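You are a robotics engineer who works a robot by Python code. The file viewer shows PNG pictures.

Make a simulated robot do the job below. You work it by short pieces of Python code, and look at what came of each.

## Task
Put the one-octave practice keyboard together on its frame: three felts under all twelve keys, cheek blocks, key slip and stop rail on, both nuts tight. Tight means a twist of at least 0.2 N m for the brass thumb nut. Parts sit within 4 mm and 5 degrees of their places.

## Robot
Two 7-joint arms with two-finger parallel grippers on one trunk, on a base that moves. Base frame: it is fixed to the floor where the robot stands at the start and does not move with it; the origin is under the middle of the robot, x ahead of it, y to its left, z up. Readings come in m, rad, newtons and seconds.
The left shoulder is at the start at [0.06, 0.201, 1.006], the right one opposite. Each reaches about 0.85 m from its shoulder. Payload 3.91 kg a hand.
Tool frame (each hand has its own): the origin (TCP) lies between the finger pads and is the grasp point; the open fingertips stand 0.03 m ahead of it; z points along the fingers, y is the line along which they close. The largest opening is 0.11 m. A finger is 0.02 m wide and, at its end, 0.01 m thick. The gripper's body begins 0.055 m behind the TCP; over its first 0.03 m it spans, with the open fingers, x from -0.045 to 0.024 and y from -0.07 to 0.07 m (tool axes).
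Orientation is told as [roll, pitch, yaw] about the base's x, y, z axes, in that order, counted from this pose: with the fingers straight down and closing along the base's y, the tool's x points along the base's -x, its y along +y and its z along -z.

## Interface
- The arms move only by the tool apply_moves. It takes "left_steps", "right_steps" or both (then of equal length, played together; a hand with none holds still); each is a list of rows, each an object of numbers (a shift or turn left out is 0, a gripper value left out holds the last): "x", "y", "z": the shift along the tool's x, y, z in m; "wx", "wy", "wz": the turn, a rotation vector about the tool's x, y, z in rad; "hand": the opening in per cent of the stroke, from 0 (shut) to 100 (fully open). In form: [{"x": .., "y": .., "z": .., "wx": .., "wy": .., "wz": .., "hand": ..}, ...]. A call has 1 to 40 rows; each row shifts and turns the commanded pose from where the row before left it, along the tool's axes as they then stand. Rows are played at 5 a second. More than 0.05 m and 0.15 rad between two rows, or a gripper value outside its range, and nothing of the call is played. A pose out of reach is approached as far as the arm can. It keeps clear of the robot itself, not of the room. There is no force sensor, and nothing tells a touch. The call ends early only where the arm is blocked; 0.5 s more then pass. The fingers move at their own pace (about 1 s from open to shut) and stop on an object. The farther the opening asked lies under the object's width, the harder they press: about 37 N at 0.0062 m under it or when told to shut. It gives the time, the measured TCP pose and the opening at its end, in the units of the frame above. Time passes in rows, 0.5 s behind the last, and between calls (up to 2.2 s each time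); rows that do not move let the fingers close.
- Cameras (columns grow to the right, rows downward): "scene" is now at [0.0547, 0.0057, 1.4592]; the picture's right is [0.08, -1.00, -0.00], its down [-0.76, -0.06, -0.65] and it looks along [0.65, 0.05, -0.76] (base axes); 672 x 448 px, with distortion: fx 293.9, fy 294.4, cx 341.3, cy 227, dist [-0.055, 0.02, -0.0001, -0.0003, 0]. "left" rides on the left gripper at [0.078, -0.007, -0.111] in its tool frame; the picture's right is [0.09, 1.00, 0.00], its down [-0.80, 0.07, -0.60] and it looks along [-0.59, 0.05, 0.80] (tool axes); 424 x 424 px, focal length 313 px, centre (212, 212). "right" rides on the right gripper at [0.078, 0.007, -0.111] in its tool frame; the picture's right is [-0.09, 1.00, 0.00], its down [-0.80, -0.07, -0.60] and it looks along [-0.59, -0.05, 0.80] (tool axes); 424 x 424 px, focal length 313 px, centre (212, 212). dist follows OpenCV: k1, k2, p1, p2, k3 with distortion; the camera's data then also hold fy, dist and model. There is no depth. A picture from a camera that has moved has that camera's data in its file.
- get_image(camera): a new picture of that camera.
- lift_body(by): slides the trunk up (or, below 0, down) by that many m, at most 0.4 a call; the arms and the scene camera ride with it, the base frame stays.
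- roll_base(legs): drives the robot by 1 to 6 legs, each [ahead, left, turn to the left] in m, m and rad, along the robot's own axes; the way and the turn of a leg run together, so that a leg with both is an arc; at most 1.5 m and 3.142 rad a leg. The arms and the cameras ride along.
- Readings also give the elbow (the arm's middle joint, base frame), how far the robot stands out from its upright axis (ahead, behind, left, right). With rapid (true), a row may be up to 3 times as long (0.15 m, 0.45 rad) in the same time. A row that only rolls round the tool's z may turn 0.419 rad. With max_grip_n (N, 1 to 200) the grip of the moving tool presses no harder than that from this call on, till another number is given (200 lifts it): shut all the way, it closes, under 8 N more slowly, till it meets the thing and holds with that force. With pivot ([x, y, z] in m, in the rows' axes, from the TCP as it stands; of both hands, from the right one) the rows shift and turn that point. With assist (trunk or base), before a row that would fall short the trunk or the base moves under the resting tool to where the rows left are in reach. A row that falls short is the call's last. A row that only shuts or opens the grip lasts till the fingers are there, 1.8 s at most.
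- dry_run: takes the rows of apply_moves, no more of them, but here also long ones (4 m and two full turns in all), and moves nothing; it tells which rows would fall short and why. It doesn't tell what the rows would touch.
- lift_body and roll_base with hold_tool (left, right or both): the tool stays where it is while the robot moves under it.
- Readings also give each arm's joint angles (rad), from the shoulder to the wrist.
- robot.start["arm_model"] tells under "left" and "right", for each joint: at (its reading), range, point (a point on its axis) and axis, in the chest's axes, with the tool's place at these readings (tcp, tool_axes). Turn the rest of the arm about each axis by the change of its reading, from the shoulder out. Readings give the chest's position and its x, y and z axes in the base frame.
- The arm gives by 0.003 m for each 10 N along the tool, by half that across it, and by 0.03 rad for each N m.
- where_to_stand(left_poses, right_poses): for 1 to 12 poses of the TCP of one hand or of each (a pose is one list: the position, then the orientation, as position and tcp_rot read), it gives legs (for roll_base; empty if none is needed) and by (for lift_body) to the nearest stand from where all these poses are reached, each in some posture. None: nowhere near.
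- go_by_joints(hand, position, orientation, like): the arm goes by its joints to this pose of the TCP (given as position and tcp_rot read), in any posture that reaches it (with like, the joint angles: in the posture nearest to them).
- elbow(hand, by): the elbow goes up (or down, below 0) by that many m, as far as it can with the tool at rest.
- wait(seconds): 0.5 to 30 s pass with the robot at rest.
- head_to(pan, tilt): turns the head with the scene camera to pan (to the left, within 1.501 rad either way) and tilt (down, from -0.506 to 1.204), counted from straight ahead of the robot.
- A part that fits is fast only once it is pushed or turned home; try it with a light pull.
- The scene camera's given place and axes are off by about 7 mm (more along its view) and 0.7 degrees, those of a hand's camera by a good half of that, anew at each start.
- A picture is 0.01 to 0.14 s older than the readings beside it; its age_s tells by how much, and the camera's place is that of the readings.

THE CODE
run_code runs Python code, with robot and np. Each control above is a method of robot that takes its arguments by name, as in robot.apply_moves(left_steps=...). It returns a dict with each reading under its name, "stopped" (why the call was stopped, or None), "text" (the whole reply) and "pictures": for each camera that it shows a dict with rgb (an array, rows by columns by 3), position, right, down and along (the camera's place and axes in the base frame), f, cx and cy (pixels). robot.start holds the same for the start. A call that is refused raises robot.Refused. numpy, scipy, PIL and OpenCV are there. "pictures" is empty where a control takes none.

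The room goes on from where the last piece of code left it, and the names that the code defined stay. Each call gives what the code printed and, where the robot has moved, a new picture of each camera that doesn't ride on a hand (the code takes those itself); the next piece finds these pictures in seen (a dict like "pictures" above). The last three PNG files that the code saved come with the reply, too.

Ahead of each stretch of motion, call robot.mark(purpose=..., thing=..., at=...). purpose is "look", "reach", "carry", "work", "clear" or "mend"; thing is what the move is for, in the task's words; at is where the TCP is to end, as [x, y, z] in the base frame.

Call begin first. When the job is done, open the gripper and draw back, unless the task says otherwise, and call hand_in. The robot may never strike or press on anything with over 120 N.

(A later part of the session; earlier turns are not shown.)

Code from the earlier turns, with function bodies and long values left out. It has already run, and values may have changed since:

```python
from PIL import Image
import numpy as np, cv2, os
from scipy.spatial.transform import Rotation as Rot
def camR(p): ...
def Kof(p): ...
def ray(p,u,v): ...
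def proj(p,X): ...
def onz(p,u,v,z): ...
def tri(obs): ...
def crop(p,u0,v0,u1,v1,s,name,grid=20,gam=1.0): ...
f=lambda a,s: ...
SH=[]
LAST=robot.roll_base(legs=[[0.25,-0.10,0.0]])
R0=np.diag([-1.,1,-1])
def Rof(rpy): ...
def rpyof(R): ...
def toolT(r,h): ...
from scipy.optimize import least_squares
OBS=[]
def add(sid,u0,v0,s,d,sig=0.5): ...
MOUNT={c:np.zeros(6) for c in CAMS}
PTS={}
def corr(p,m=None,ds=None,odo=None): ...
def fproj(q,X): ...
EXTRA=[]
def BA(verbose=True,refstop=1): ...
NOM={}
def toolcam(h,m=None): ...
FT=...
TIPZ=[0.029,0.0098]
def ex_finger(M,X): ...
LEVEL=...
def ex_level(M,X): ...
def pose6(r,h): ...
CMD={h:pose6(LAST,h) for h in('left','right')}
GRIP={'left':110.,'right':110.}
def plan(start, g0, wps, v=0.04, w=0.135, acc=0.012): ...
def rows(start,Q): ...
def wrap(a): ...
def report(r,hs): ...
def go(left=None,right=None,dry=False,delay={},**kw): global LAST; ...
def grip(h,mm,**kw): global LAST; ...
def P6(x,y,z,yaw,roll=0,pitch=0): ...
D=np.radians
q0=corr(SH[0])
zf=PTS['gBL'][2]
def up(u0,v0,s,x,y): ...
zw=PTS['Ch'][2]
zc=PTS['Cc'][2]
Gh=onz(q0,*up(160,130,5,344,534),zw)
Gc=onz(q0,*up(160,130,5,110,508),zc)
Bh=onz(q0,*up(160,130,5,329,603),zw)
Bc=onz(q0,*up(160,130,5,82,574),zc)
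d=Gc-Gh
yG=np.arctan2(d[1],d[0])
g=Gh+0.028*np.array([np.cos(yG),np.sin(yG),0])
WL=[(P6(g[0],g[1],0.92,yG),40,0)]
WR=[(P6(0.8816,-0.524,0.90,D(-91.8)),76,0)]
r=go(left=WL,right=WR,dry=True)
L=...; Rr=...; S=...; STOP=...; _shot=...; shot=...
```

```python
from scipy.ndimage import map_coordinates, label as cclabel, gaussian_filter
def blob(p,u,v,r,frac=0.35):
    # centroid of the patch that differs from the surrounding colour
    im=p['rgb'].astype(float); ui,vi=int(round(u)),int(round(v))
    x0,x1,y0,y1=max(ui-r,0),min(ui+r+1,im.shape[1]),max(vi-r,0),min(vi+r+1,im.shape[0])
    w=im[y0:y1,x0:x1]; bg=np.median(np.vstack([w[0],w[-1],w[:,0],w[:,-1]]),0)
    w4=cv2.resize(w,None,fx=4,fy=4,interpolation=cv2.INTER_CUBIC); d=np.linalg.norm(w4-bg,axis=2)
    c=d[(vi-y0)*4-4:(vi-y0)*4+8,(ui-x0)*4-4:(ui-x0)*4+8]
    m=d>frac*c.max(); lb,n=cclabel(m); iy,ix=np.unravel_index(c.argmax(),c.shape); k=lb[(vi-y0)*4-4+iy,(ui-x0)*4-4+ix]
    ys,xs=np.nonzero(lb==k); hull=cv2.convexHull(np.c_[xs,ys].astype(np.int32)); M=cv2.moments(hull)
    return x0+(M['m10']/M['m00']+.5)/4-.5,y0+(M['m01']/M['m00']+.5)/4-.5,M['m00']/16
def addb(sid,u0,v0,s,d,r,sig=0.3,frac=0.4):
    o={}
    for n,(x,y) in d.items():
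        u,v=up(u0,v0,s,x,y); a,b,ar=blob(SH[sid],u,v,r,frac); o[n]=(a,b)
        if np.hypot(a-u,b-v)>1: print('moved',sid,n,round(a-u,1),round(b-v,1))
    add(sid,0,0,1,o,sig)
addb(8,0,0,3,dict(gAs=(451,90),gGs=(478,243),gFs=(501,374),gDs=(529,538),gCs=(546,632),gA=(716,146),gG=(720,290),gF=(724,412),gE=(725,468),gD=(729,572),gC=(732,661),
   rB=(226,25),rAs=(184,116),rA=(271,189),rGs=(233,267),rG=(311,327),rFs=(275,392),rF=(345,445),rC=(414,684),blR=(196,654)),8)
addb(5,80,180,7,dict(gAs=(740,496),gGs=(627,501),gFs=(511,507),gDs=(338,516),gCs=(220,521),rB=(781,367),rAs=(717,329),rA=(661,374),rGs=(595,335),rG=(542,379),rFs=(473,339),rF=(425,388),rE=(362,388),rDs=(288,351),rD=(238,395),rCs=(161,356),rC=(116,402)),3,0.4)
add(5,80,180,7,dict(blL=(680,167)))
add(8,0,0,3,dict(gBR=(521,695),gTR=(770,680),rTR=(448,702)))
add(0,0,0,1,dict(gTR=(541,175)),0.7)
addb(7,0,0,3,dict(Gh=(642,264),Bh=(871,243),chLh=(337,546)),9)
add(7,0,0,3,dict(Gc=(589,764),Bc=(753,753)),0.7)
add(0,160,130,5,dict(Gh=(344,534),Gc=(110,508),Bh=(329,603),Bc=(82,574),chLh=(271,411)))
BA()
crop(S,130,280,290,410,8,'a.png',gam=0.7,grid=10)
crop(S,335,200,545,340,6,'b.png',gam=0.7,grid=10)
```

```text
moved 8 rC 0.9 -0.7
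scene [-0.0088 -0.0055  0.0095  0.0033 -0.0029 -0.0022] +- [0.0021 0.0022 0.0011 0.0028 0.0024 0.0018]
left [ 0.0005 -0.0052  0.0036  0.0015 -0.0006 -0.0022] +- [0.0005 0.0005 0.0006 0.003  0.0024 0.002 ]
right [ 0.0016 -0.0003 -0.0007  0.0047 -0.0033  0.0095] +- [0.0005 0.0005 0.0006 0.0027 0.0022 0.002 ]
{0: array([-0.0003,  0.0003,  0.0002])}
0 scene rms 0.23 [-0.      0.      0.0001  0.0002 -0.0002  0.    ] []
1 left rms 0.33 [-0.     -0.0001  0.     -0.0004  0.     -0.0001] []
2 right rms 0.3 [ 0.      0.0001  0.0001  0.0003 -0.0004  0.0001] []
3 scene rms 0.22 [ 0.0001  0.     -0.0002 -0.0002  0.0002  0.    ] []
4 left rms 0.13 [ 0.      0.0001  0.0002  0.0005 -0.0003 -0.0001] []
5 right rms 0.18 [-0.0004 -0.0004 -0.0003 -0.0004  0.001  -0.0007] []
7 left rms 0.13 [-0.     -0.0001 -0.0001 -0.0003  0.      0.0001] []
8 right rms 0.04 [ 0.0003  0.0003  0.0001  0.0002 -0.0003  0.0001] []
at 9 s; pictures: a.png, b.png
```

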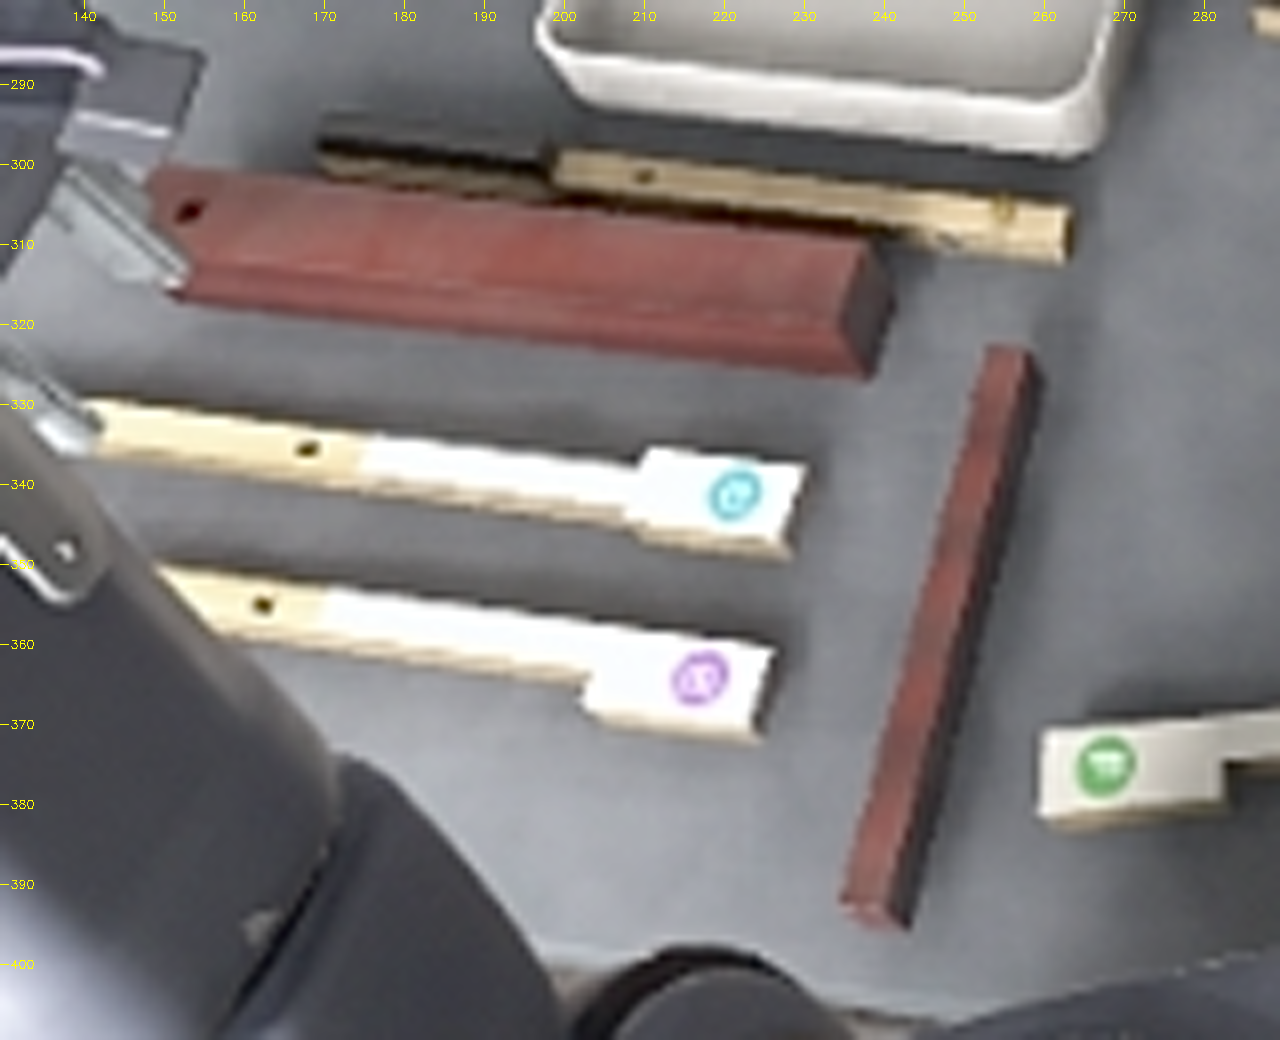

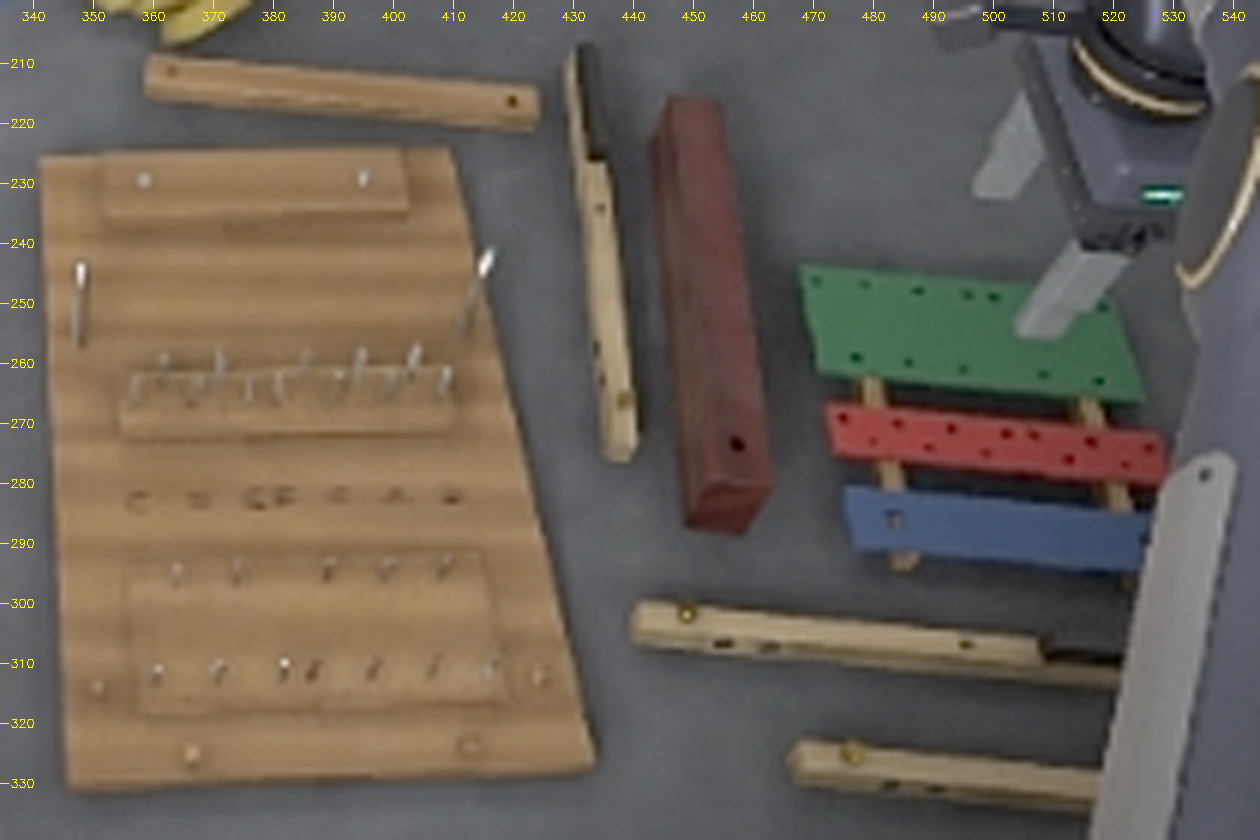

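```python
def shot(cam,tag='',n=6):
    p=_shot(cam,tag); p['stop']=STOP; acc=[p['rgb'].astype(float)]
    for i in range(n-1): acc.append(robot.get_image(camera=cam)['pictures'][cam]['rgb'].astype(float))
    p['rgb']=np.clip(np.mean(acc,0)+.5,0,255).astype(np.uint8); return p
for p in (S,L,Rr):
    acc=[robot.get_image(camera=p['cam'])['pictures'][p['cam']]['rgb'].astype(float) for i in range(8)]
    p['rgb']=np.clip(np.mean(acc,0)+.5,0,255).astype(np.uint8)
add(6,130,280,8,dict(chLh=(190,211),Gh=(308,449),Bh=(263,605),k5h=(645,176),k5c=(1004,206),Gl=(735,494),Bl=(700,678),Fl=(1106,766)))
add(6,335,200,6,dict(srL=(172,72),srR=(513,101),pegL=(145,180),pegR=(364,178),gB=(817,281),gA=(865,285),gG=(918,290),gF=(967,294),gE=(993,297),gC=(1103,306),gAs=(856,357),gGs=(909,362),gFs=(963,369),gDs=(1044,374),gCs=(1098,381),
   rB=(843,418),rA=(898,423),rG=(952,429),rF=(1006,433),rE=(1034,435),rD=(1091,442),rC=(1148,448),rFs=(986,453),rDs=(1069,459),blL=(895,518),chRh=(737,443),k3h=(599,207),gBR=(1145,402),k4h=(966,644),k4c=(687,612)))
LEVEL[-1]+=['gAs','gGs','gFs','gDs','gCs','gA','gG','gF','gE','gC','rB','rA','rG','rF','rC','rAs','rGs','rFs']
LEVEL[0]+=['Gc','Bc'];LEVEL[1]+=['Gh','Bh'];LEVEL.append(['srL','srR']);LEVEL.append(['pegL','pegR']);LEVEL.append(['chLh','chRh'])
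BA()
for n in sorted(PTS):
    if n[0] in 'gr' or n in('blL','pegL','pegR','srL','srR','chLh','chRh','Gh','Gc','Bh','Bc','fC','fB','fbB'): print(n,PTS[n])
crop(S,335,200,545,340,6,'b.png',gam=0.7,grid=10)
```

```text
scene [-0.0092 -0.0054  0.0097  0.0028 -0.0021 -0.0023] +- [0.0019 0.0019 0.0009 0.0024 0.002  0.0013]
left [ 0.0006 -0.0051  0.0036  0.0026 -0.0009 -0.0023] +- [0.0005 0.0005 0.0006 0.0026 0.0022 0.0017]
right [ 0.0017 -0.0002 -0.0008  0.0053 -0.0038  0.0092] +- [0.0005 0.0005 0.0006 0.0024 0.002  0.0017]
{0: array([-0.0006,  0.0001,  0.0007])}
0 scene rms 0.25 [-0.0001  0.      0.0002  0.0002 -0.0004  0.0002] []
1 left rms 0.33 [ 0.     -0.0001  0.     -0.0005 -0.0001 -0.    ] []
2 right rms 0.31 [ 0.      0.0001  0.0001  0.0003 -0.0004  0.    ] []
3 scene rms 0.22 [ 0.0001  0.     -0.0002 -0.0002  0.0002  0.0002] []
4 left rms 0.12 [-0.      0.0001  0.0001  0.0006 -0.0002 -0.0002] []
5 right rms 0.17 [-0.0005 -0.0003 -0.0003 -0.0004  0.0012 -0.0005] []
6 scene rms 0.15 [ 0.     -0.     -0.0001  0.      0.0002 -0.0004] []
7 left rms 0.16 [ 0.     -0.0002 -0.0001 -0.0004 -0.      0.    ] []
8 right rms 0.04 [ 0.0004  0.0003  0.0002  0.0001 -0.0004  0.    ] []
Bc [0.5071 0.5093 0.8246]
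Bh [0.5033 0.3681 0.819 ]
Gc [0.5548 0.5168 0.8246]
Gh [0.5506 0.376  0.819 ]
blL [ 0.7627 -0.4606  0.8156]
chLh [0.6133 0.4326 0.8476]
chRh [ 0.7785 -0.3786  0.8476]
fB [ 0.6702 -0.2588  0.834 ]
fC [ 0.6538 -0.1092  0.834 ]
fbB [ 0.6707 -0.259   0.816 ]
gA [ 0.9024 -0.4774  0.8164]
gAs [ 0.8551 -0.4621  0.8164]
gBL [ 0.8456 -0.4406  0.8163]
gBR [ 0.8395 -0.6048  0.8163]
gC [ 0.8975 -0.6008  0.8164]
gCs [ 0.8501 -0.5847  0.8164]
gDs [ 0.8513 -0.5566  0.8164]
gE [ 0.8995 -0.5446  0.8164]
gF [ 0.9002 -0.5309  0.8164]
gFs [ 0.8529 -0.5157  0.8163]
gG [ 0.9013 -0.5041  0.8164]
gGs [ 0.854  -0.4888  0.8164]
gTL [ 0.9137 -0.4443  0.8164]
gTR [ 0.9071 -0.6068  0.8184]
pegL [ 0.9346 -0.0935  0.8287]
pegR [ 0.9472 -0.213   0.8287]
rA [ 0.8167 -0.474   0.8164]
rAs [ 0.8053 -0.4601  0.8164]
rB [ 0.8177 -0.4473  0.8163]
rBL [ 0.796  -0.4383  0.8163]
rC [ 0.8124 -0.5969  0.8162]
rD [ 0.8122 -0.5688  0.8174]
rDs [ 0.8014 -0.5548  0.8166]
rE [ 0.8145 -0.5414  0.8158]
rF [ 0.8145 -0.5273  0.8165]
rFs [ 0.803  -0.5135  0.8163]
rG [ 0.8156 -0.5007  0.8164]
rGs [ 0.8042 -0.4868  0.8163]
rTL [ 0.8271 -0.4398  0.8164]
srL [ 1.0293 -0.1062  0.8156]
srR [ 1.0219 -0.3017  0.8156]
at 9 s; pictures: b.png
```

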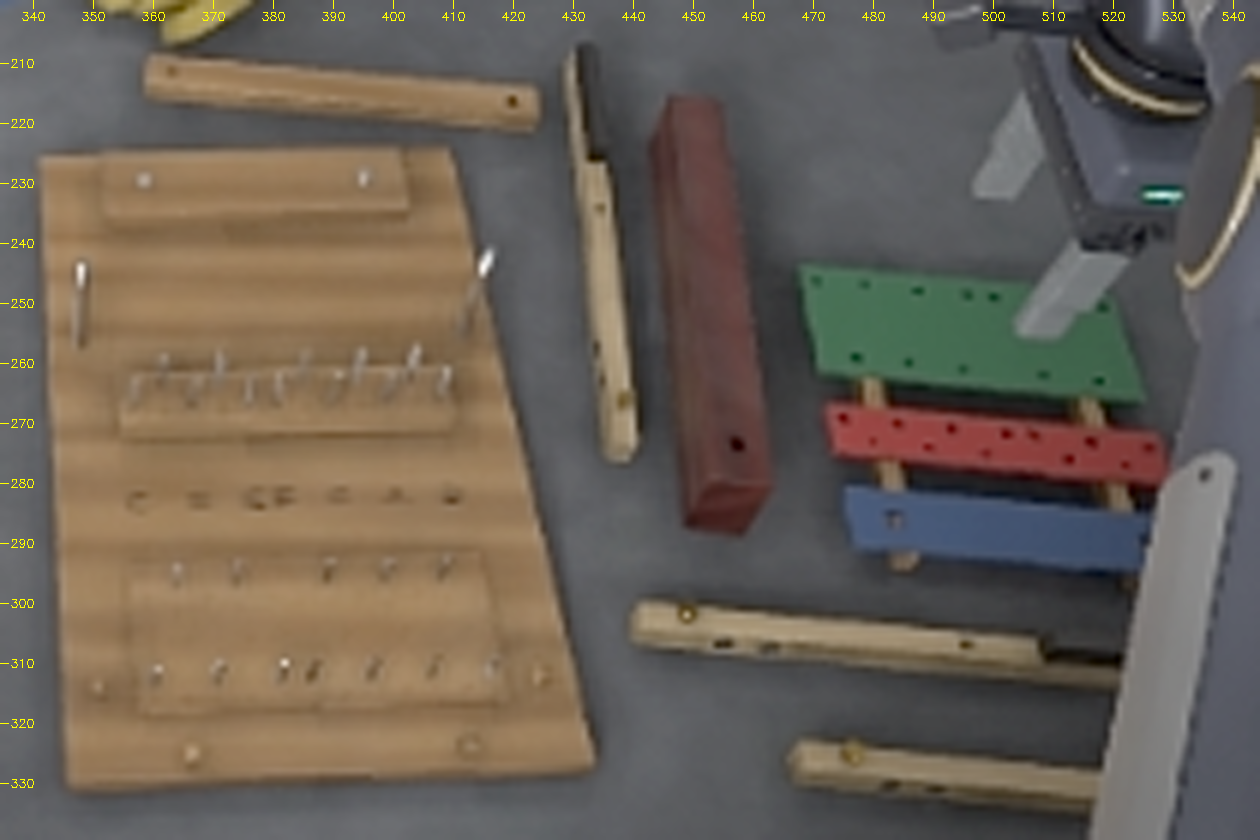

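```python
KN=['C','Cs','D','Ds','E','F','Fs','G','Gs','A','As','B']
KY={n:0.08225-(0.0141*(i+.5) if i<5 else 0.0705+0.094/7*(i-5+.5)) for i,n in enumerate(KN)}
def Rz(a): return Rot.from_rotvec([0,0,a]).as_matrix()
def getobs(sid,names): 
    d={o[1]:o[2:4] for o in OBS if o[0]==sid}; return {n:np.array(d[n]) for n in names if n in d}
def fitplanar(q,M,uv,x0,free=(0,1,2,5)):
    # M: model points, x = x,y,z,roll,pitch,yaw
    x0=np.array(x0,float);free=list(free)
    def mk(a): x=x0.copy(); x[free]=a; return x
    def r(a): x=mk(a); return (fproj(q,M@Rot.from_euler('xyz',x[3:]).as_matrix().T+x[:3])-uv).ravel()
    s=least_squares(r,x0[free],x_scale=.001); return mk(s.x),s.fun.reshape(-1,2)
q8=corr(SH[8],ds=np.zeros(6))
o=getobs(8,['g'+n for n in KN])
for sep in (0.047,0.048,0.049):
    M=np.array([[sep/2 if 's' in n[1:] else -sep/2,KY[n[1:]],0] for n in o])
    x,e=fitplanar(q8,M,np.array(list(o.values())),[0.877,-0.524,0.816,0,0,np.pi]); print(sep,x,np.degrees(x[5]),np.sqrt((e**2).mean()))
M=np.array([[.024 if 's' in n[1:] else -.024,KY[n[1:]],0] for n in o])
x,e=fitplanar(q8,M,np.array(list(o.values())),x,range(6)); print(x,np.sqrt((e**2).mean()))
x,e=fitplanar(q8,M,np.array(list(o.values())),[0.877,-0.524,0.816,0,0,np.pi]); XG=x
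def loc(X,x): return Rot.from_euler('xyz',x[3:]).as_matrix().T@(X-x[:3])
for n,(a,b) in dict(BR=(521,695),TR=(770,680),e1=(378,0),e2=(768,0),red1=(266,0),red2=(448,702),red3=(103,0),red4=(310,540),blue1=(0,22),blue2=(240,590),blue3=(0,395),blue4=(168,718)).items(): print(n,loc(onz(q8,*up(0,0,3,a,b),x[2]),x))
crop(Rr,130,10,270,130,9,'a.png',gam=0.7,grid=10)
t,R=toolT(LAST,'right'); print(R.T@(SH[8]['position']-t),NOM['right'][0], Rot.from_matrix(camR(SH[8]).T@NOM['right'][1].T@R0.T).as_euler('xyz'))
```

```text
0.047 [ 0.8761 -0.5251  0.8166  0.      0.      3.1031] 177.79389036617098 0.5027874880437545
0.048 [ 0.876  -0.5255  0.8156  0.      0.      3.1014] 177.6998106273483 0.08411198138788067
0.049 [ 0.8759 -0.5259  0.8145  0.      0.      3.0998] 177.60680807314168 0.4118199438887464
[ 0.876  -0.5255  0.8156 -0.0012  0.0001  3.1014] 0.08244146124549732
BR [0.0338 0.0815 0.    ]
TR [-0.0342  0.0824  0.    ]
e1 [ 0.034  -0.0767  0.    ]
e2 [-0.034 -0.071  0.   ]
red1 [ 0.0534 -0.0784  0.    ]
red2 [0.0542 0.0821 0.    ]
red3 [ 0.0817 -0.0807  0.    ]
red4 [0.0771 0.0285 0.    ]
blue1 [ 0.101  -0.0792  0.    ]
blue2 [0.0988 0.0411 0.    ]
blue3 [ 0.134  -0.0133  0.    ]
blue4 [0.1327 0.0808 0.    ]
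[ 0.079   0.006  -0.1114] [ 0.0789  0.0064 -0.1124] [ 0.0072 -0.0004 -1.5984]
at 9 s; pictures: a.png
```

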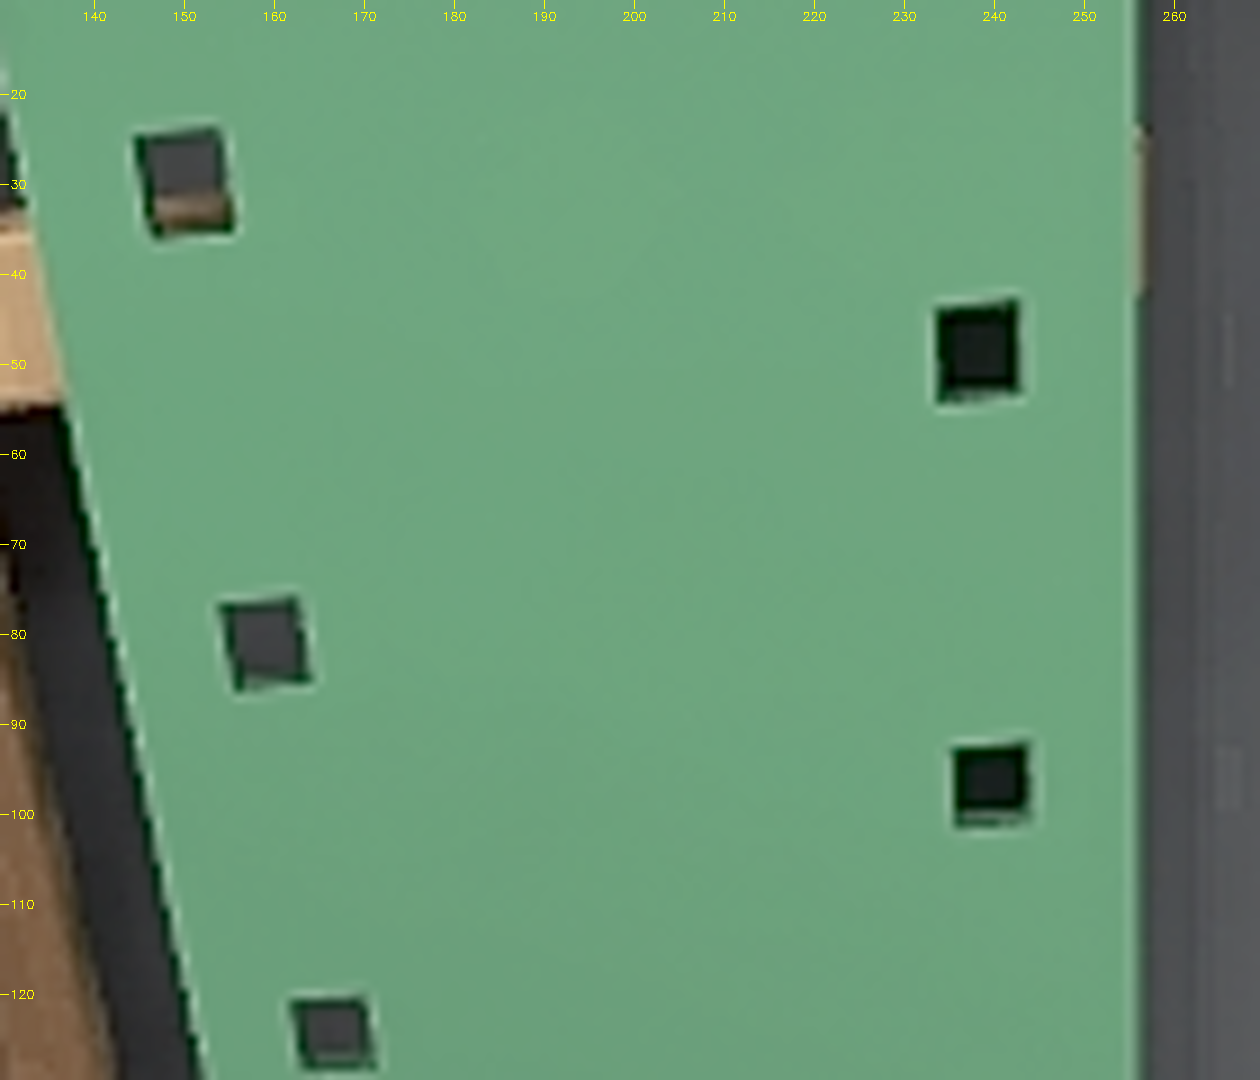

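```python
def actual(p):
    # tool pose: mean of the TCP reading and of the camera's place
    h=p['cam']; t,R=toolT(p['last'],h); Rc=camR(p).T@NOM[h][1].T; tc=p['position']-Rc@NOM[h][0]
    return (t+tc)/2, Rot.from_matrix([R,Rc]).mean().as_matrix()
def a6(p):
    t,R=actual(p); x=np.r_[t,rpyof(R)]; return x
def errof(p):
    e=a6(p)-p['cmd']; e[3:]=wrap(e[3:]); return e
_shot2=shot
def shot(cam,tag='',n=3):
    p=_shot2(cam,tag,n)
    if cam!='scene': p['cmd']=CMD[cam].copy()
    return p
SH[7]['cmd']=CMD['left'].copy();SH[8]['cmd']=CMD['right'].copy()
def wcam(p):
    # calibrated world camera of a hand picture
    t,R=actual(p); c=toolcam(p['cam']); q=dict(p); q.update(position=t+R@c['position'],right=R@c['right'],down=R@c['down'],along=R@c['along']); return q
x,e=fitplanar(wcam(SH[8]),M,np.array(list(o.values())),XG); print(x, errof(SH[8]))
tgt=P6(x[0],x[1],x[2]-0.005+0.027,wrap(x[5]+np.pi/2))-errof(SH[8])
robot.mark(purpose='reach',thing='green felt',at=tgt[:3].tolist())
go(right=[(tgt+[0,0,.025,0,0,0],78,0.015),(tgt,78,0)],v=0.025,acc=0.008)
Rr=shot('right'); print(Rr['id'],errof(Rr),a6(Rr))
crop(Rr,0,0,424,300,3,'r.png')
```

```text
[ 0.8761 -0.5254  0.816   0.      0.      3.1028] [-0.0018 -0.0013  0.0014  0.0061  0.0003  0.005 ]
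right t 11.2 at [ 0.8787 -0.5255  0.8404 -0.009  -0.003  -1.617 ] err mm/mrad [ 0.8 -1.4  3.9 -2.9 -2.7 -2.4] grip 0.0779 J [0.227, 1.239, -0.473, 0.702, 0.127, 1.114, 1.199] chest z 1.1066
9 [ 0.0002 -0.0012  0.0031 -0.0015 -0.0026 -0.002 ] [ 0.878  -0.5254  0.8396 -0.0076 -0.0029 -1.6166]
at 11 s; pictures: scene, r.png
```

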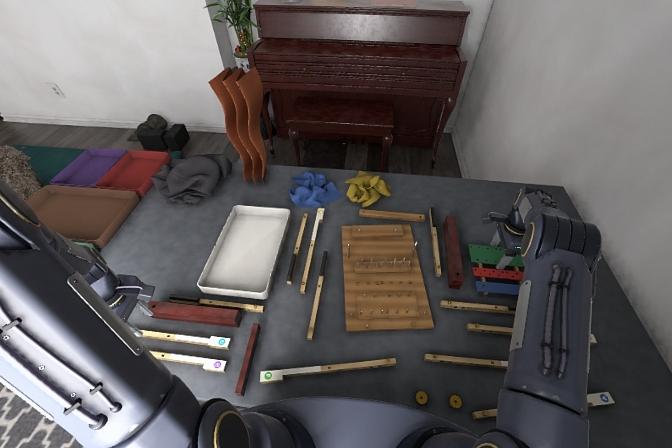

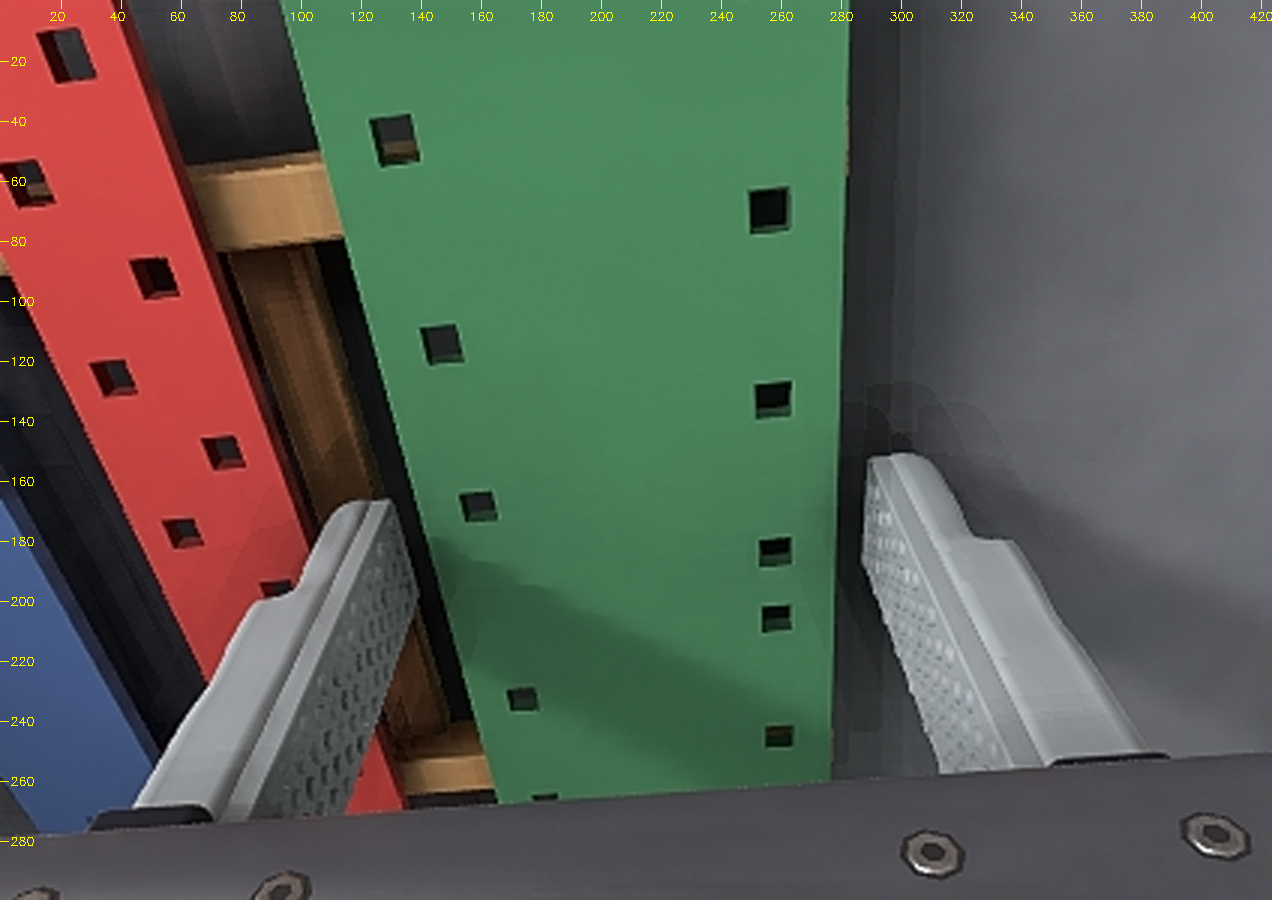

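```python
HOLES={'g':{n:np.array([.024 if 's' in n else -.024,KY[n],0]) for n in KN},'r':{n:np.array([.006 if 's' in n else -.006,KY[n],0]) for n in KN}}
def T6(x): return np.array(x[:3]),Rot.from_euler('xyz',x[3:]).as_matrix()
def fitfelt(p,kind,x0,skip=(),free=range(6),vmax=None,verbose=True):
    q=wcam(p); x=np.array(x0,float)
    for it in range(2):
        t,R=T6(x); names=[];uv=[]
        for n,m in HOLES[kind].items():
            if n in skip: continue
            X=R@m+t; u,v=fproj(q,X)[0]; sz=0.0058*313/np.linalg.norm(X-q['position'])
            lim=(277-(u*0.062) if p['cam']=='right' else 272+u*0.062) if vmax is None else vmax
            if v<sz*.8 or v>lim-sz*.7 or u<sz or u>423-sz: continue
            a,b,ar=blob(p,u,v,int(sz*0.85+2)); names.append(n);uv.append((a,b))
        M=np.array([HOLES[kind][n] for n in names]);uv=np.array(uv)
        x,e=fitplanar(q,M,uv,x,free); bad=np.abs(e).max(1)>max(0.6,3*np.median(np.abs(e).max(1)))
        if bad.any() and (~bad).sum()>=4: x,e2=fitplanar(q,M[~bad],uv[~bad],x,free)
        else: e2=e
    if verbose: print('felt',x,'rms',round(float(np.sqrt((e2**2).mean())),2),'used',[n for n,b in zip(names,bad) if not b],'bad',[n for n,b in zip(names,bad) if b])
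    return x,dict((n,w) for n,w,b in zip(names,uv,bad) if not b)
def inhand(p,x):
    t,R=actual(p); a,B=T6(x); return R.T@(a-t),R.T@B
xg,ob=fitfelt(Rr,'g',XG)
a,B=inhand(Rr,xg); print(a,B)
add(Rr['id'],0,0,1,{'g'+n:w for n,w in ob.items()},0.2)
xr,ob=fitfelt(Rr,'r',[0.8085,-0.522,0.816,0,0,np.pi-0.03],skip=('Fs','F','E','Ds','D','Cs','C'),free=(0,1,2,5))
xr,ob=fitfelt(SH[8],'r',xr,skip=('E','Ds','D','Cs'),free=(0,1,2,5))
```

```text
felt [ 0.8775 -0.5246  0.8165 -0.0003 -0.0003  3.1018] rms 0.11 used ['D', 'Ds', 'E', 'F', 'Fs', 'G', 'Gs', 'A', 'As'] bad []
[ 0.0008 -0.0004  0.0231] [[-0.006  -1.     -0.0032]
 [-1.      0.006  -0.0072]
 [ 0.0072  0.0032 -1.    ]]
felt [ 0.8093 -0.522   0.8163  0.      0.      3.1009] rms 0.04 used ['G', 'Gs', 'A', 'B'] bad []
felt [ 0.8079 -0.5228  0.8158  0.      0.      3.1023] rms 0.04 used ['C', 'F', 'Fs', 'G', 'Gs', 'A', 'As', 'B'] bad []
at 11 s; pictures: none, as the robot has not moved
```

```python
robot.mark(purpose='reach',thing='green felt',at=[0.878,-0.5254,0.838])
go(right=[(CMD['right']+[0,0,-0.0015,0.004,0,0.004],72,0)])
grip('right',0,max_grip_n=12)
robot.mark(purpose='carry',thing='green felt',at=[0.86,-0.51,0.91])
go(right=[(CMD['right']+[0,0,0.04,0,0,0],None,0.02),(CMD['right']+[-0.02,0.015,0.085,0,0,0.1],None,0)],v=0.03,acc=0.008)
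Rr=shot('right'); print(Rr['id'],errof(Rr))
def predict(p,a,B):
    t,R=actual(p); return np.r_[t+R@a,Rot.from_matrix(R@B).as_euler('xyz')]
xg,ob=fitfelt(Rr,'g',predict(Rr,a,B)); a,B=inhand(Rr,xg); print(a,B)
crop(Rr,0,0,424,300,3,'r.png')
```

```text
right t 12.0 at [ 0.8775 -0.5241  0.8368 -0.002  -0.003  -1.606 ] err mm/mrad [-0.4  0.   1.8  0.1 -2.7  4.6] grip 0.0719 J [0.225, 1.236, -0.469, 0.716, 0.127, 1.098, 1.19] chest z 1.1066
right t 13.2 at [ 0.8777 -0.5238  0.837  -0.004  -0.003  -1.606 ] err mm/mrad [-0.2  0.3  2.  -1.9 -2.7  4.6] grip 0.0675 J [0.225, 1.237, -0.469, 0.71, 0.126, 1.103, 1.192] chest z 1.1066
right t 15.0 at [ 0.8566 -0.508   0.9227  0.002   0.001  -1.509 ] err mm/mrad [-1.3  1.1  2.7  4.1  1.3  1.6] grip 0.0671 J [0.119, 1.009, -0.478, 0.934, 0.082, 1.121, 1.112] chest z 1.1066
10 [-0.0013  0.0005  0.0022  0.0048 -0.001   0.0021]
felt [ 0.8563 -0.5086  0.9003 -0.0178  0.0642 -3.0783] rms 0.82 used ['D', 'Ds', 'E', 'F', 'Fs', 'G', 'Gs', 'A', 'As'] bad []
[ 0.0001 -0.0003  0.0218] [[-0.0009 -0.9998 -0.0192]
 [-0.9981  0.0021 -0.0615]
 [ 0.0615  0.0191 -0.9979]]
at 15 s; pictures: scene, r.png
```

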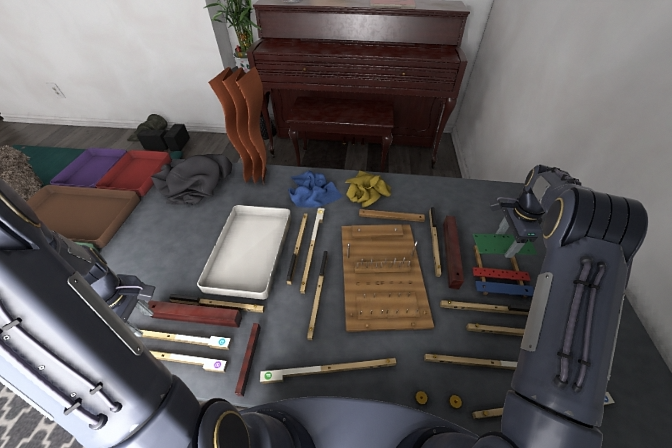

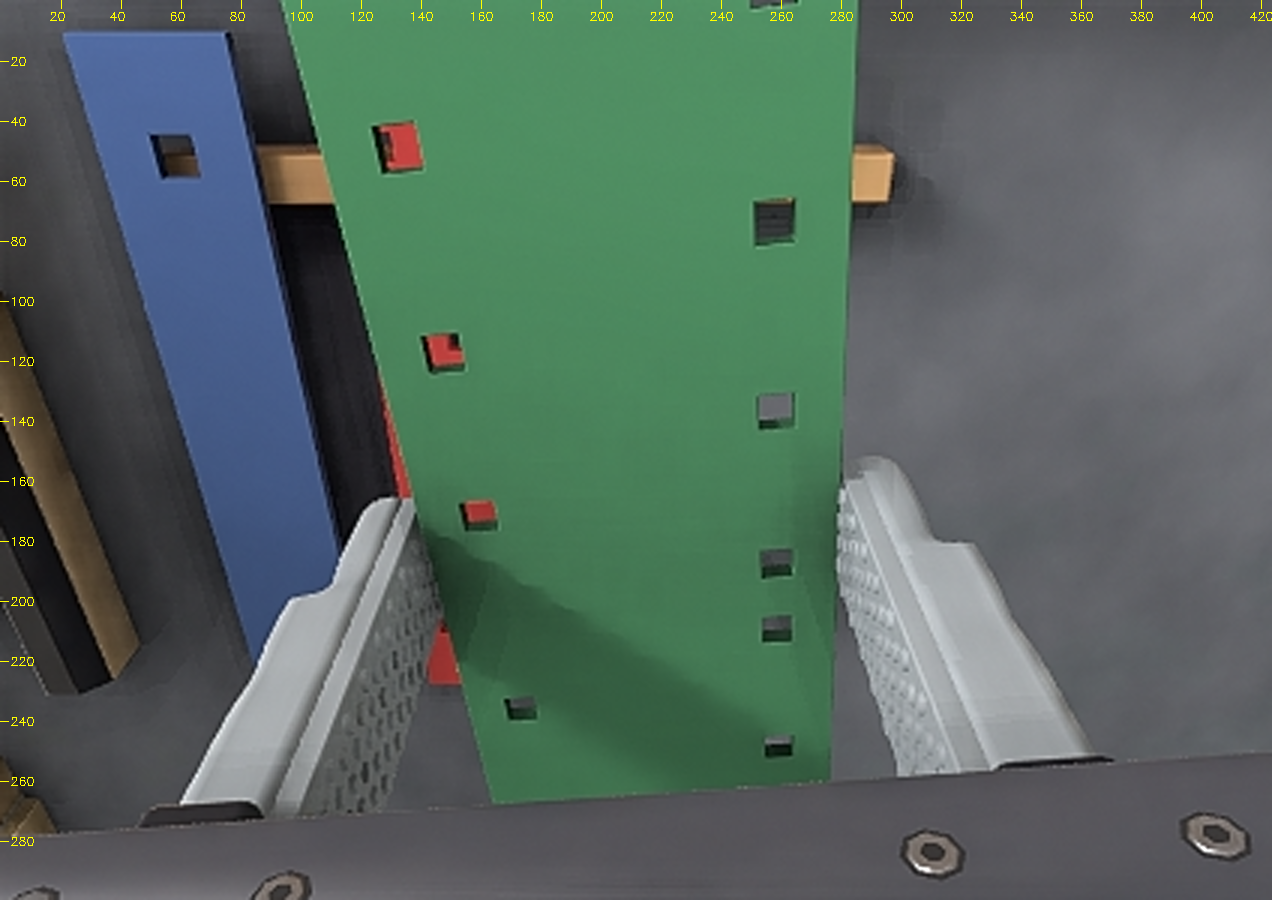

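```python
def rect(c,sx,sy,inward=False,sides='xXyY'):
    # segments (a,b,out): out points from the face across the edge
    c=np.array(c,float);s=-1 if inward else 1;o=[]
    for k,(d,t,h,l) in {'X':([1,0,0],[0,1,0],sx,sy),'x':([-1,0,0],[0,1,0],sx,sy),'Y':([0,1,0],[1,0,0],sy,sx),'y':([0,-1,0],[1,0,0],sy,sx)}.items():
        if k in sides:
            d=np.array(d,float);t=np.array(t,float); o.append((c+d*h/2-t*l/2,c+d*h/2+t*l/2,s*d))
    return o
def fingermask(p,grow=2):
    h=p['cam']; c=toolcam(h); w=p['last'][h+'_grip_width']/2; m=np.zeros((424,424),np.uint8)
    for s in(1,-1):
        for (z0,z1,th,hw) in((0.027,0.0,0.0105,0.0103),(0.003,-0.06,0.017,0.0108)):
            pts=[[x,s*(w+y),z] for x in(-hw,hw) for y in(0,th) for z in(z0,z1)]
            cv2.fillConvexPoly(m,cv2.convexHull(np.round(fproj(c,np.array(pts))).astype(np.int32)),1)
    u=np.arange(424)[None,:];v=np.arange(424)[:,None]
    m[(v>277-u*0.0625) if h=='right' else (v>271.5+u*0.066)]=1
    return cv2.dilate(m,np.ones((2*grow+1,)*2,np.uint8))>0
def sampl(im,P_): return np.stack([map_coordinates(im[:,:,k],[P_[...,1],P_[...,0]],order=1,mode='nearest') for k in range(3)],-1)
def edgemeas(p,q,segs,x,r,mask,step=3.,thr=9,mode='first'):
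    im=p['rgb'].astype(float); t,R=T6(x); out=[]; H,W=im.shape[:2]
    off=np.arange(-r-.75,r+.76,0.25)
    for si,sg in enumerate(segs):
        a,b,o=sg[:3]
        cam=(np.array([R@a+t,R@b+t])-q['position'])@q['along']
        if cam.min()<0.02: continue
        ab=fproj(q,np.array([R@a+t,R@b+t])); Lp=np.linalg.norm(ab[1]-ab[0])
        if Lp<4: continue
        n=max(1,min(int((Lp-3)/step)+1,70)); ss=(np.arange(n)+.5)/n*(1-3/Lp)+1.5/Lp
        Pm=a+ss[:,None]*(b-a); Pw=Pm@R.T+t; uv=fproj(q,Pw)
        tg=fproj(q,Pw+1e-4*(R@(b-a))/np.linalg.norm(b-a))-uv; tg/=np.linalg.norm(tg,axis=1)[:,None]
        nn=np.c_[-tg[:,1],tg[:,0]]; nn*=np.sign(((fproj(q,Pw+1e-4*(R@o))-uv)*nn).sum(1))[:,None]
        for k in range(n):
            u,v=uv[k]
            if not(r<u<W-1-r and 1.5<v<H-1-r) or (mask is not None and mask[int(v+.5),int(u+.5)]): continue
            pr=sampl(im,uv[k]+off[:,None,None]*nn[k]+np.array([-.7,0,.7])[None,:,None]*tg[k]).mean(1)
            g=np.linalg.norm(pr[4:]-pr[:-4],axis=1); oo=off[2:-2]; g=np.convolve(g,[.25,.5,.25],'same')
            pk=[i for i in range(1,len(g)-1) if g[i]>=g[i-1] and g[i]>g[i+1] and g[i]>max(thr,0.45*g.max())]
            if not pk: continue
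            md=sg[3] if len(sg)>3 else mode
            i=pk[0] if md=='first' else pk[-1] if md=='last' else max(pk,key=lambda i:g[i]) if md=='max' else min(pk,key=lambda i:abs(oo[i]))
            lo,hi=max(i-3,0),min(i+4,len(g)); ww=np.maximum(g[lo:hi]-0.6*g[i],0); d=(ww*oo[lo:hi]).sum()/ww.sum()
            out.append((Pm[k],uv[k]+d*nn[k],nn[k],si))
    return out
def edgefit(p,segs,x0,free=range(6),rs=(4,2.5,1.75),q=None,mask='auto',prior=None,verbose=True,**kw):
    q=q or (wcam(p) if p['cam']!='scene' else corr(p)); x=np.array(x0,float); free=list(free)
    if isinstance(mask,str): mask=fingermask(p) if p['cam']!='scene' else None
    for r in rs:
        m=edgemeas(p,q,segs,x,r,mask,**kw); Pm=np.array([a[0] for a in m]);U=np.array([a[1] for a in m]);N=np.array([a[2] for a in m])
        def res(a):
            y=x.copy();y[free]=a;t,R=T6(y); e=((fproj(q,Pm@R.T+t)-U)*N).sum(1)
            return e if prior is None else np.r_[e,0.3*((y-np.array(x0))/prior)[free]]
        s=least_squares(res,x[free],x_scale=.001,loss='cauchy',f_scale=0.25 if r<3 else 0.7); x[free]=s.x
    e=s.fun[:len(m)]; sd=np.sqrt(np.diag(np.linalg.pinv(s.jac.T@s.jac)))*0.3
    if verbose: print('fit',x,'n',len(m),'med|e|',round(float(np.median(np.abs(e))),2),'inl',round(float((np.abs(e)<.5).mean()),2),'sd',(sd*1000).round(2))
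    return x,(m,e)
def overlay(p,items,name,s=3,box=(0,0,424,300),q=None,gam=1.,pts=()):
    q=q or (wcam(p) if p['cam']!='scene' else corr(p)); u0,v0,u1,v1=box
    im=p['rgb'][v0:v1,u0:u1]; im=(255*(im/255.)**gam).astype(np.uint8); im=cv2.resize(im,None,fx=s,fy=s,interpolation=cv2.INTER_CUBIC).copy()
    cols=[(255,255,0),(0,255,255),(255,0,255),(0,255,0)]
    F=lambda uv:tuple(int(round(c*16)) for c in ((np.array(uv)-[u0,v0]+.5)*s-.5))
    for k,(segs,x) in enumerate(items):
        t,R=T6(x)
        for sg in segs:
            Pw=np.linspace(sg[0],sg[1],8)@R.T+t
            if ((Pw-q['position'])@q['along']).min()<0.02: continue
            uv=fproj(q,Pw)
            for i in range(7): cv2.line(im,F(uv[i]),F(uv[i+1]),cols[k%4],1,cv2.LINE_AA,4)
    for X in pts: cv2.circle(im,F(fproj(q,X)[0]),24,(255,0,0),-1,cv2.LINE_AA,4)
    Image.fromarray(im).save(name)
def feltsegs(kind,hs=0.0058):
    w={'g':0.068,'r':0.028}[kind]; sg=rect([0,0,0],w,0.1645)
    for m in HOLES[kind].values(): sg+=rect(m,hs,hs,True)
    return sg
for hs in(0.0054,0.0056,0.0058):
    x,(m,e)=edgefit(SH[9],feltsegs('g',hs),[0.8775,-0.5246,0.8165,0,0,3.1018]); print(hs,np.mean([b for a_,b in zip(m,e) if a_[3]>3 and abs(b)<1]),np.mean([b for a_,b in zip(m,e) if a_[3]<=3 and abs(b)<1]))
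a9,B9=inhand(SH[9],x)
xg,_=edgefit(Rr,feltsegs('g',0.0056),predict(Rr,a9+[0,0,-.003],B9)); a,B=inhand(Rr,xg); print(a,B)
overlay(Rr,[(feltsegs('g',0.0056),xg)],'r.png')
```

```text
fit [ 0.8776 -0.5246  0.8167 -0.0007 -0.002   3.1011] n 230 med|e| 0.11 inl 0.93 sd [0.02 0.04 0.06 1.35 2.41 0.46]
0.0054 0.04958258021892918 -0.004845215764592517
fit [ 0.8776 -0.5246  0.8166 -0.0008 -0.0022  3.1011] n 231 med|e| 0.13 inl 0.93 sd [0.03 0.04 0.06 1.43 2.7  0.5 ]
0.0056 -0.1456489192876744 -0.017123151709817135
fit [ 0.8776 -0.5246  0.8166 -0.0008 -0.0018  3.1011] n 235 med|e| 0.21 inl 0.81 sd [0.04 0.05 0.07 1.63 3.81 0.55]
0.0058 -0.3552988828377253 -0.03869424833886151
fit [ 0.8563 -0.5087  0.9008 -0.0014  0.004  -3.0815] n 208 med|e| 0.2 inl 0.89 sd [0.03 0.04 0.07 1.51 2.94 0.61]
[-0.0001 -0.0003  0.0214] [[ 0.0022 -1.     -0.0027]
 [-1.     -0.0022 -0.0013]
 [ 0.0013  0.0027 -1.    ]]
at 15 s; pictures: r.png
```

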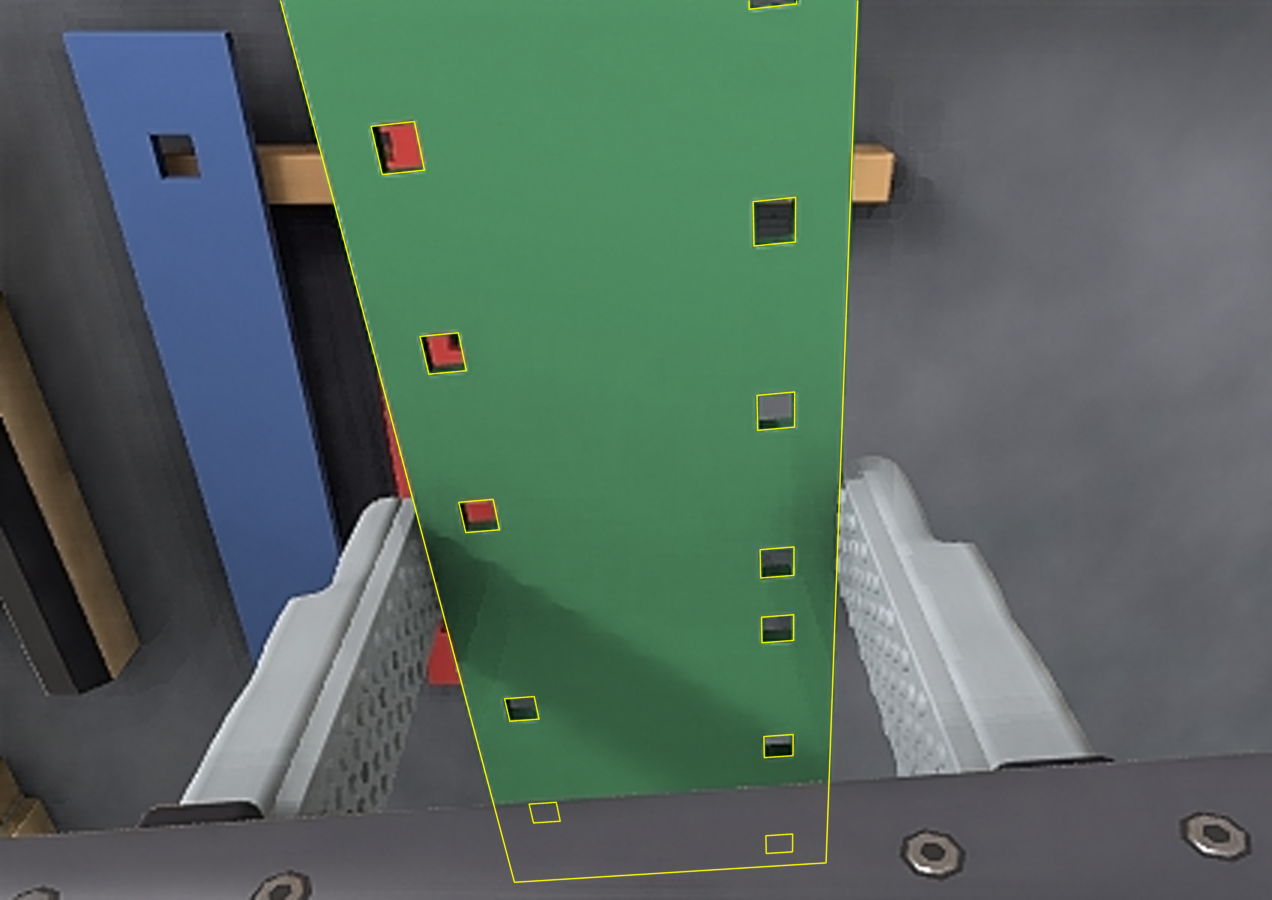

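```python
AG,BG=a,B
W=[(P6(0.81,-0.36,0.95,0.0),None,0.25),(P6(0.765,-0.175,0.92,1.68),None,0)]
r=go(right=W,dry=True)
if 'fall short' not in r['text']:
    robot.mark(purpose='carry',thing='green felt',at=[0.765,-0.175,0.92])
    go(right=W)
    Rr=shot('right'); print(Rr['id'],errof(Rr))
    xg,_=edgefit(Rr,feltsegs('g',0.0055),predict(Rr,a,B)); a,B=inhand(Rr,xg); print(a,B)
    crop(Rr,0,0,424,300,3,'r.png',gam=0.8)
```

```text
27 rows: every row is in reach
right t 21.4 at [ 0.7641 -0.1749  0.9225  0.001   0.005   1.685 ] err mm/mrad [-0.9  0.1  2.5  1.   5.   5. ] grip 0.0671 J [-0.166, 0.908, 0.176, 1.525, -0.616, 0.922, -0.977] chest z 1.1058
11 [-0.0016  0.      0.0017  0.0019  0.0062  0.0045]
fit [ 0.7636 -0.1748  0.9001 -0.0074  0.0018  0.1104] n 209 med|e| 0.19 inl 0.87 sd [0.03 0.04 0.07 1.39 2.74 0.58]
[-0.0002 -0.0003  0.0216] [[ 0.0033 -1.     -0.0012]
 [-1.     -0.0033  0.0001]
 [-0.0001  0.0012 -1.    ]]
at 21 s; pictures: scene, r.png
```

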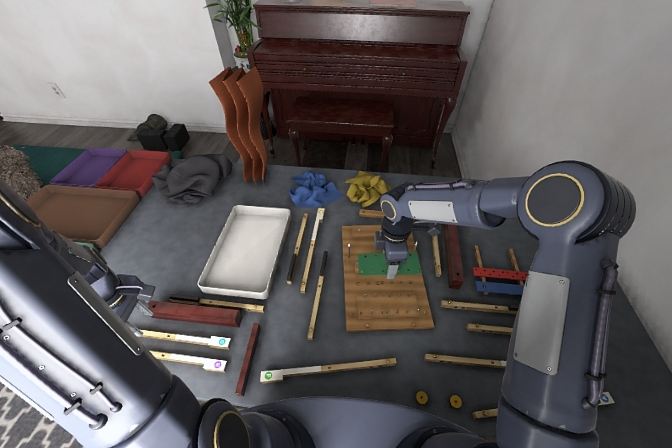

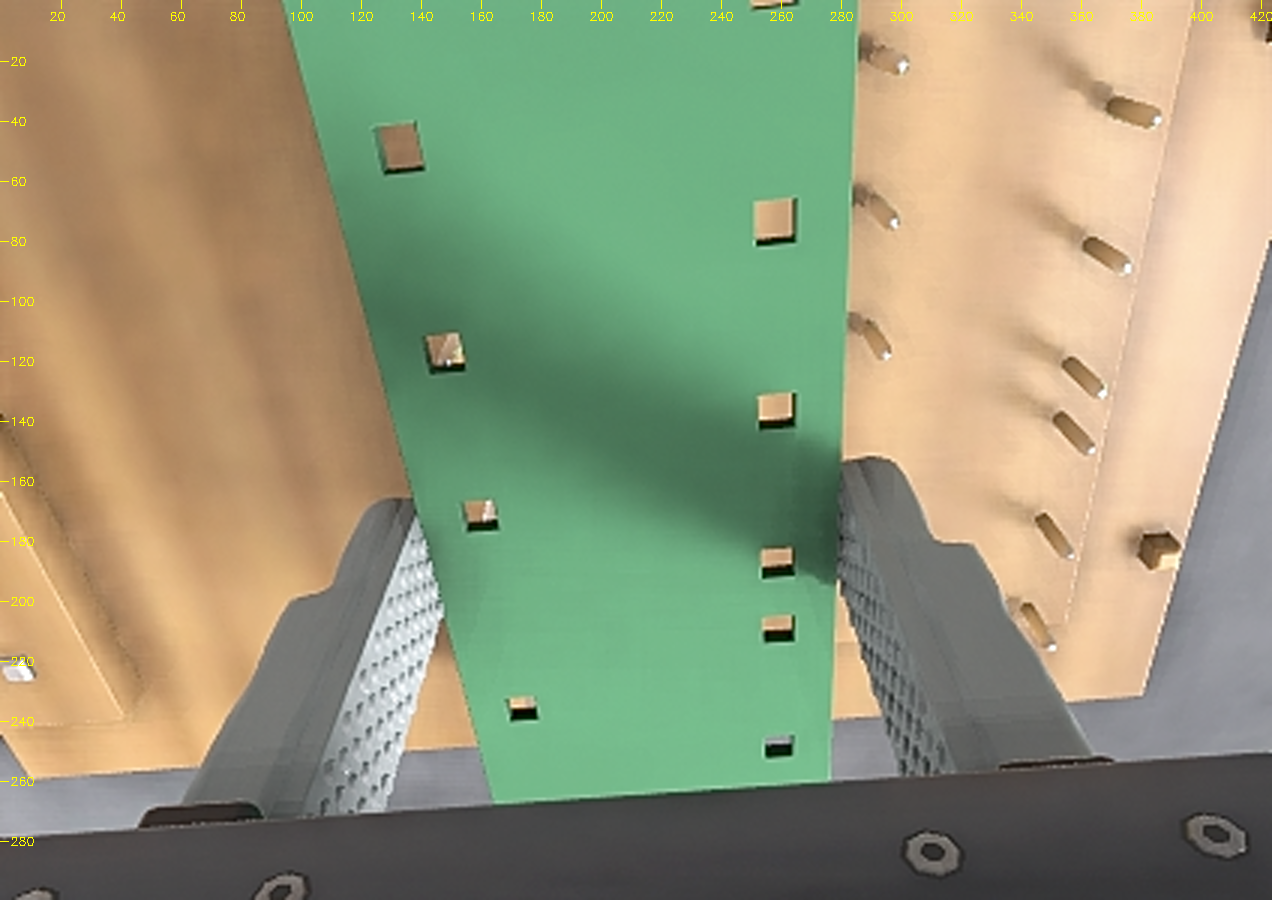

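```python
crop(Rr,275,0,424,130,9,'a.png',gam=1.2,grid=10)
crop(Rr,300,110,424,245,9,'b.png',gam=1.2,grid=10)
crop(Rr,0,130,90,270,8,'c.png',gam=1.2,grid=10)
```

```text
at 21 s; pictures: a.png, b.png, c.png
```

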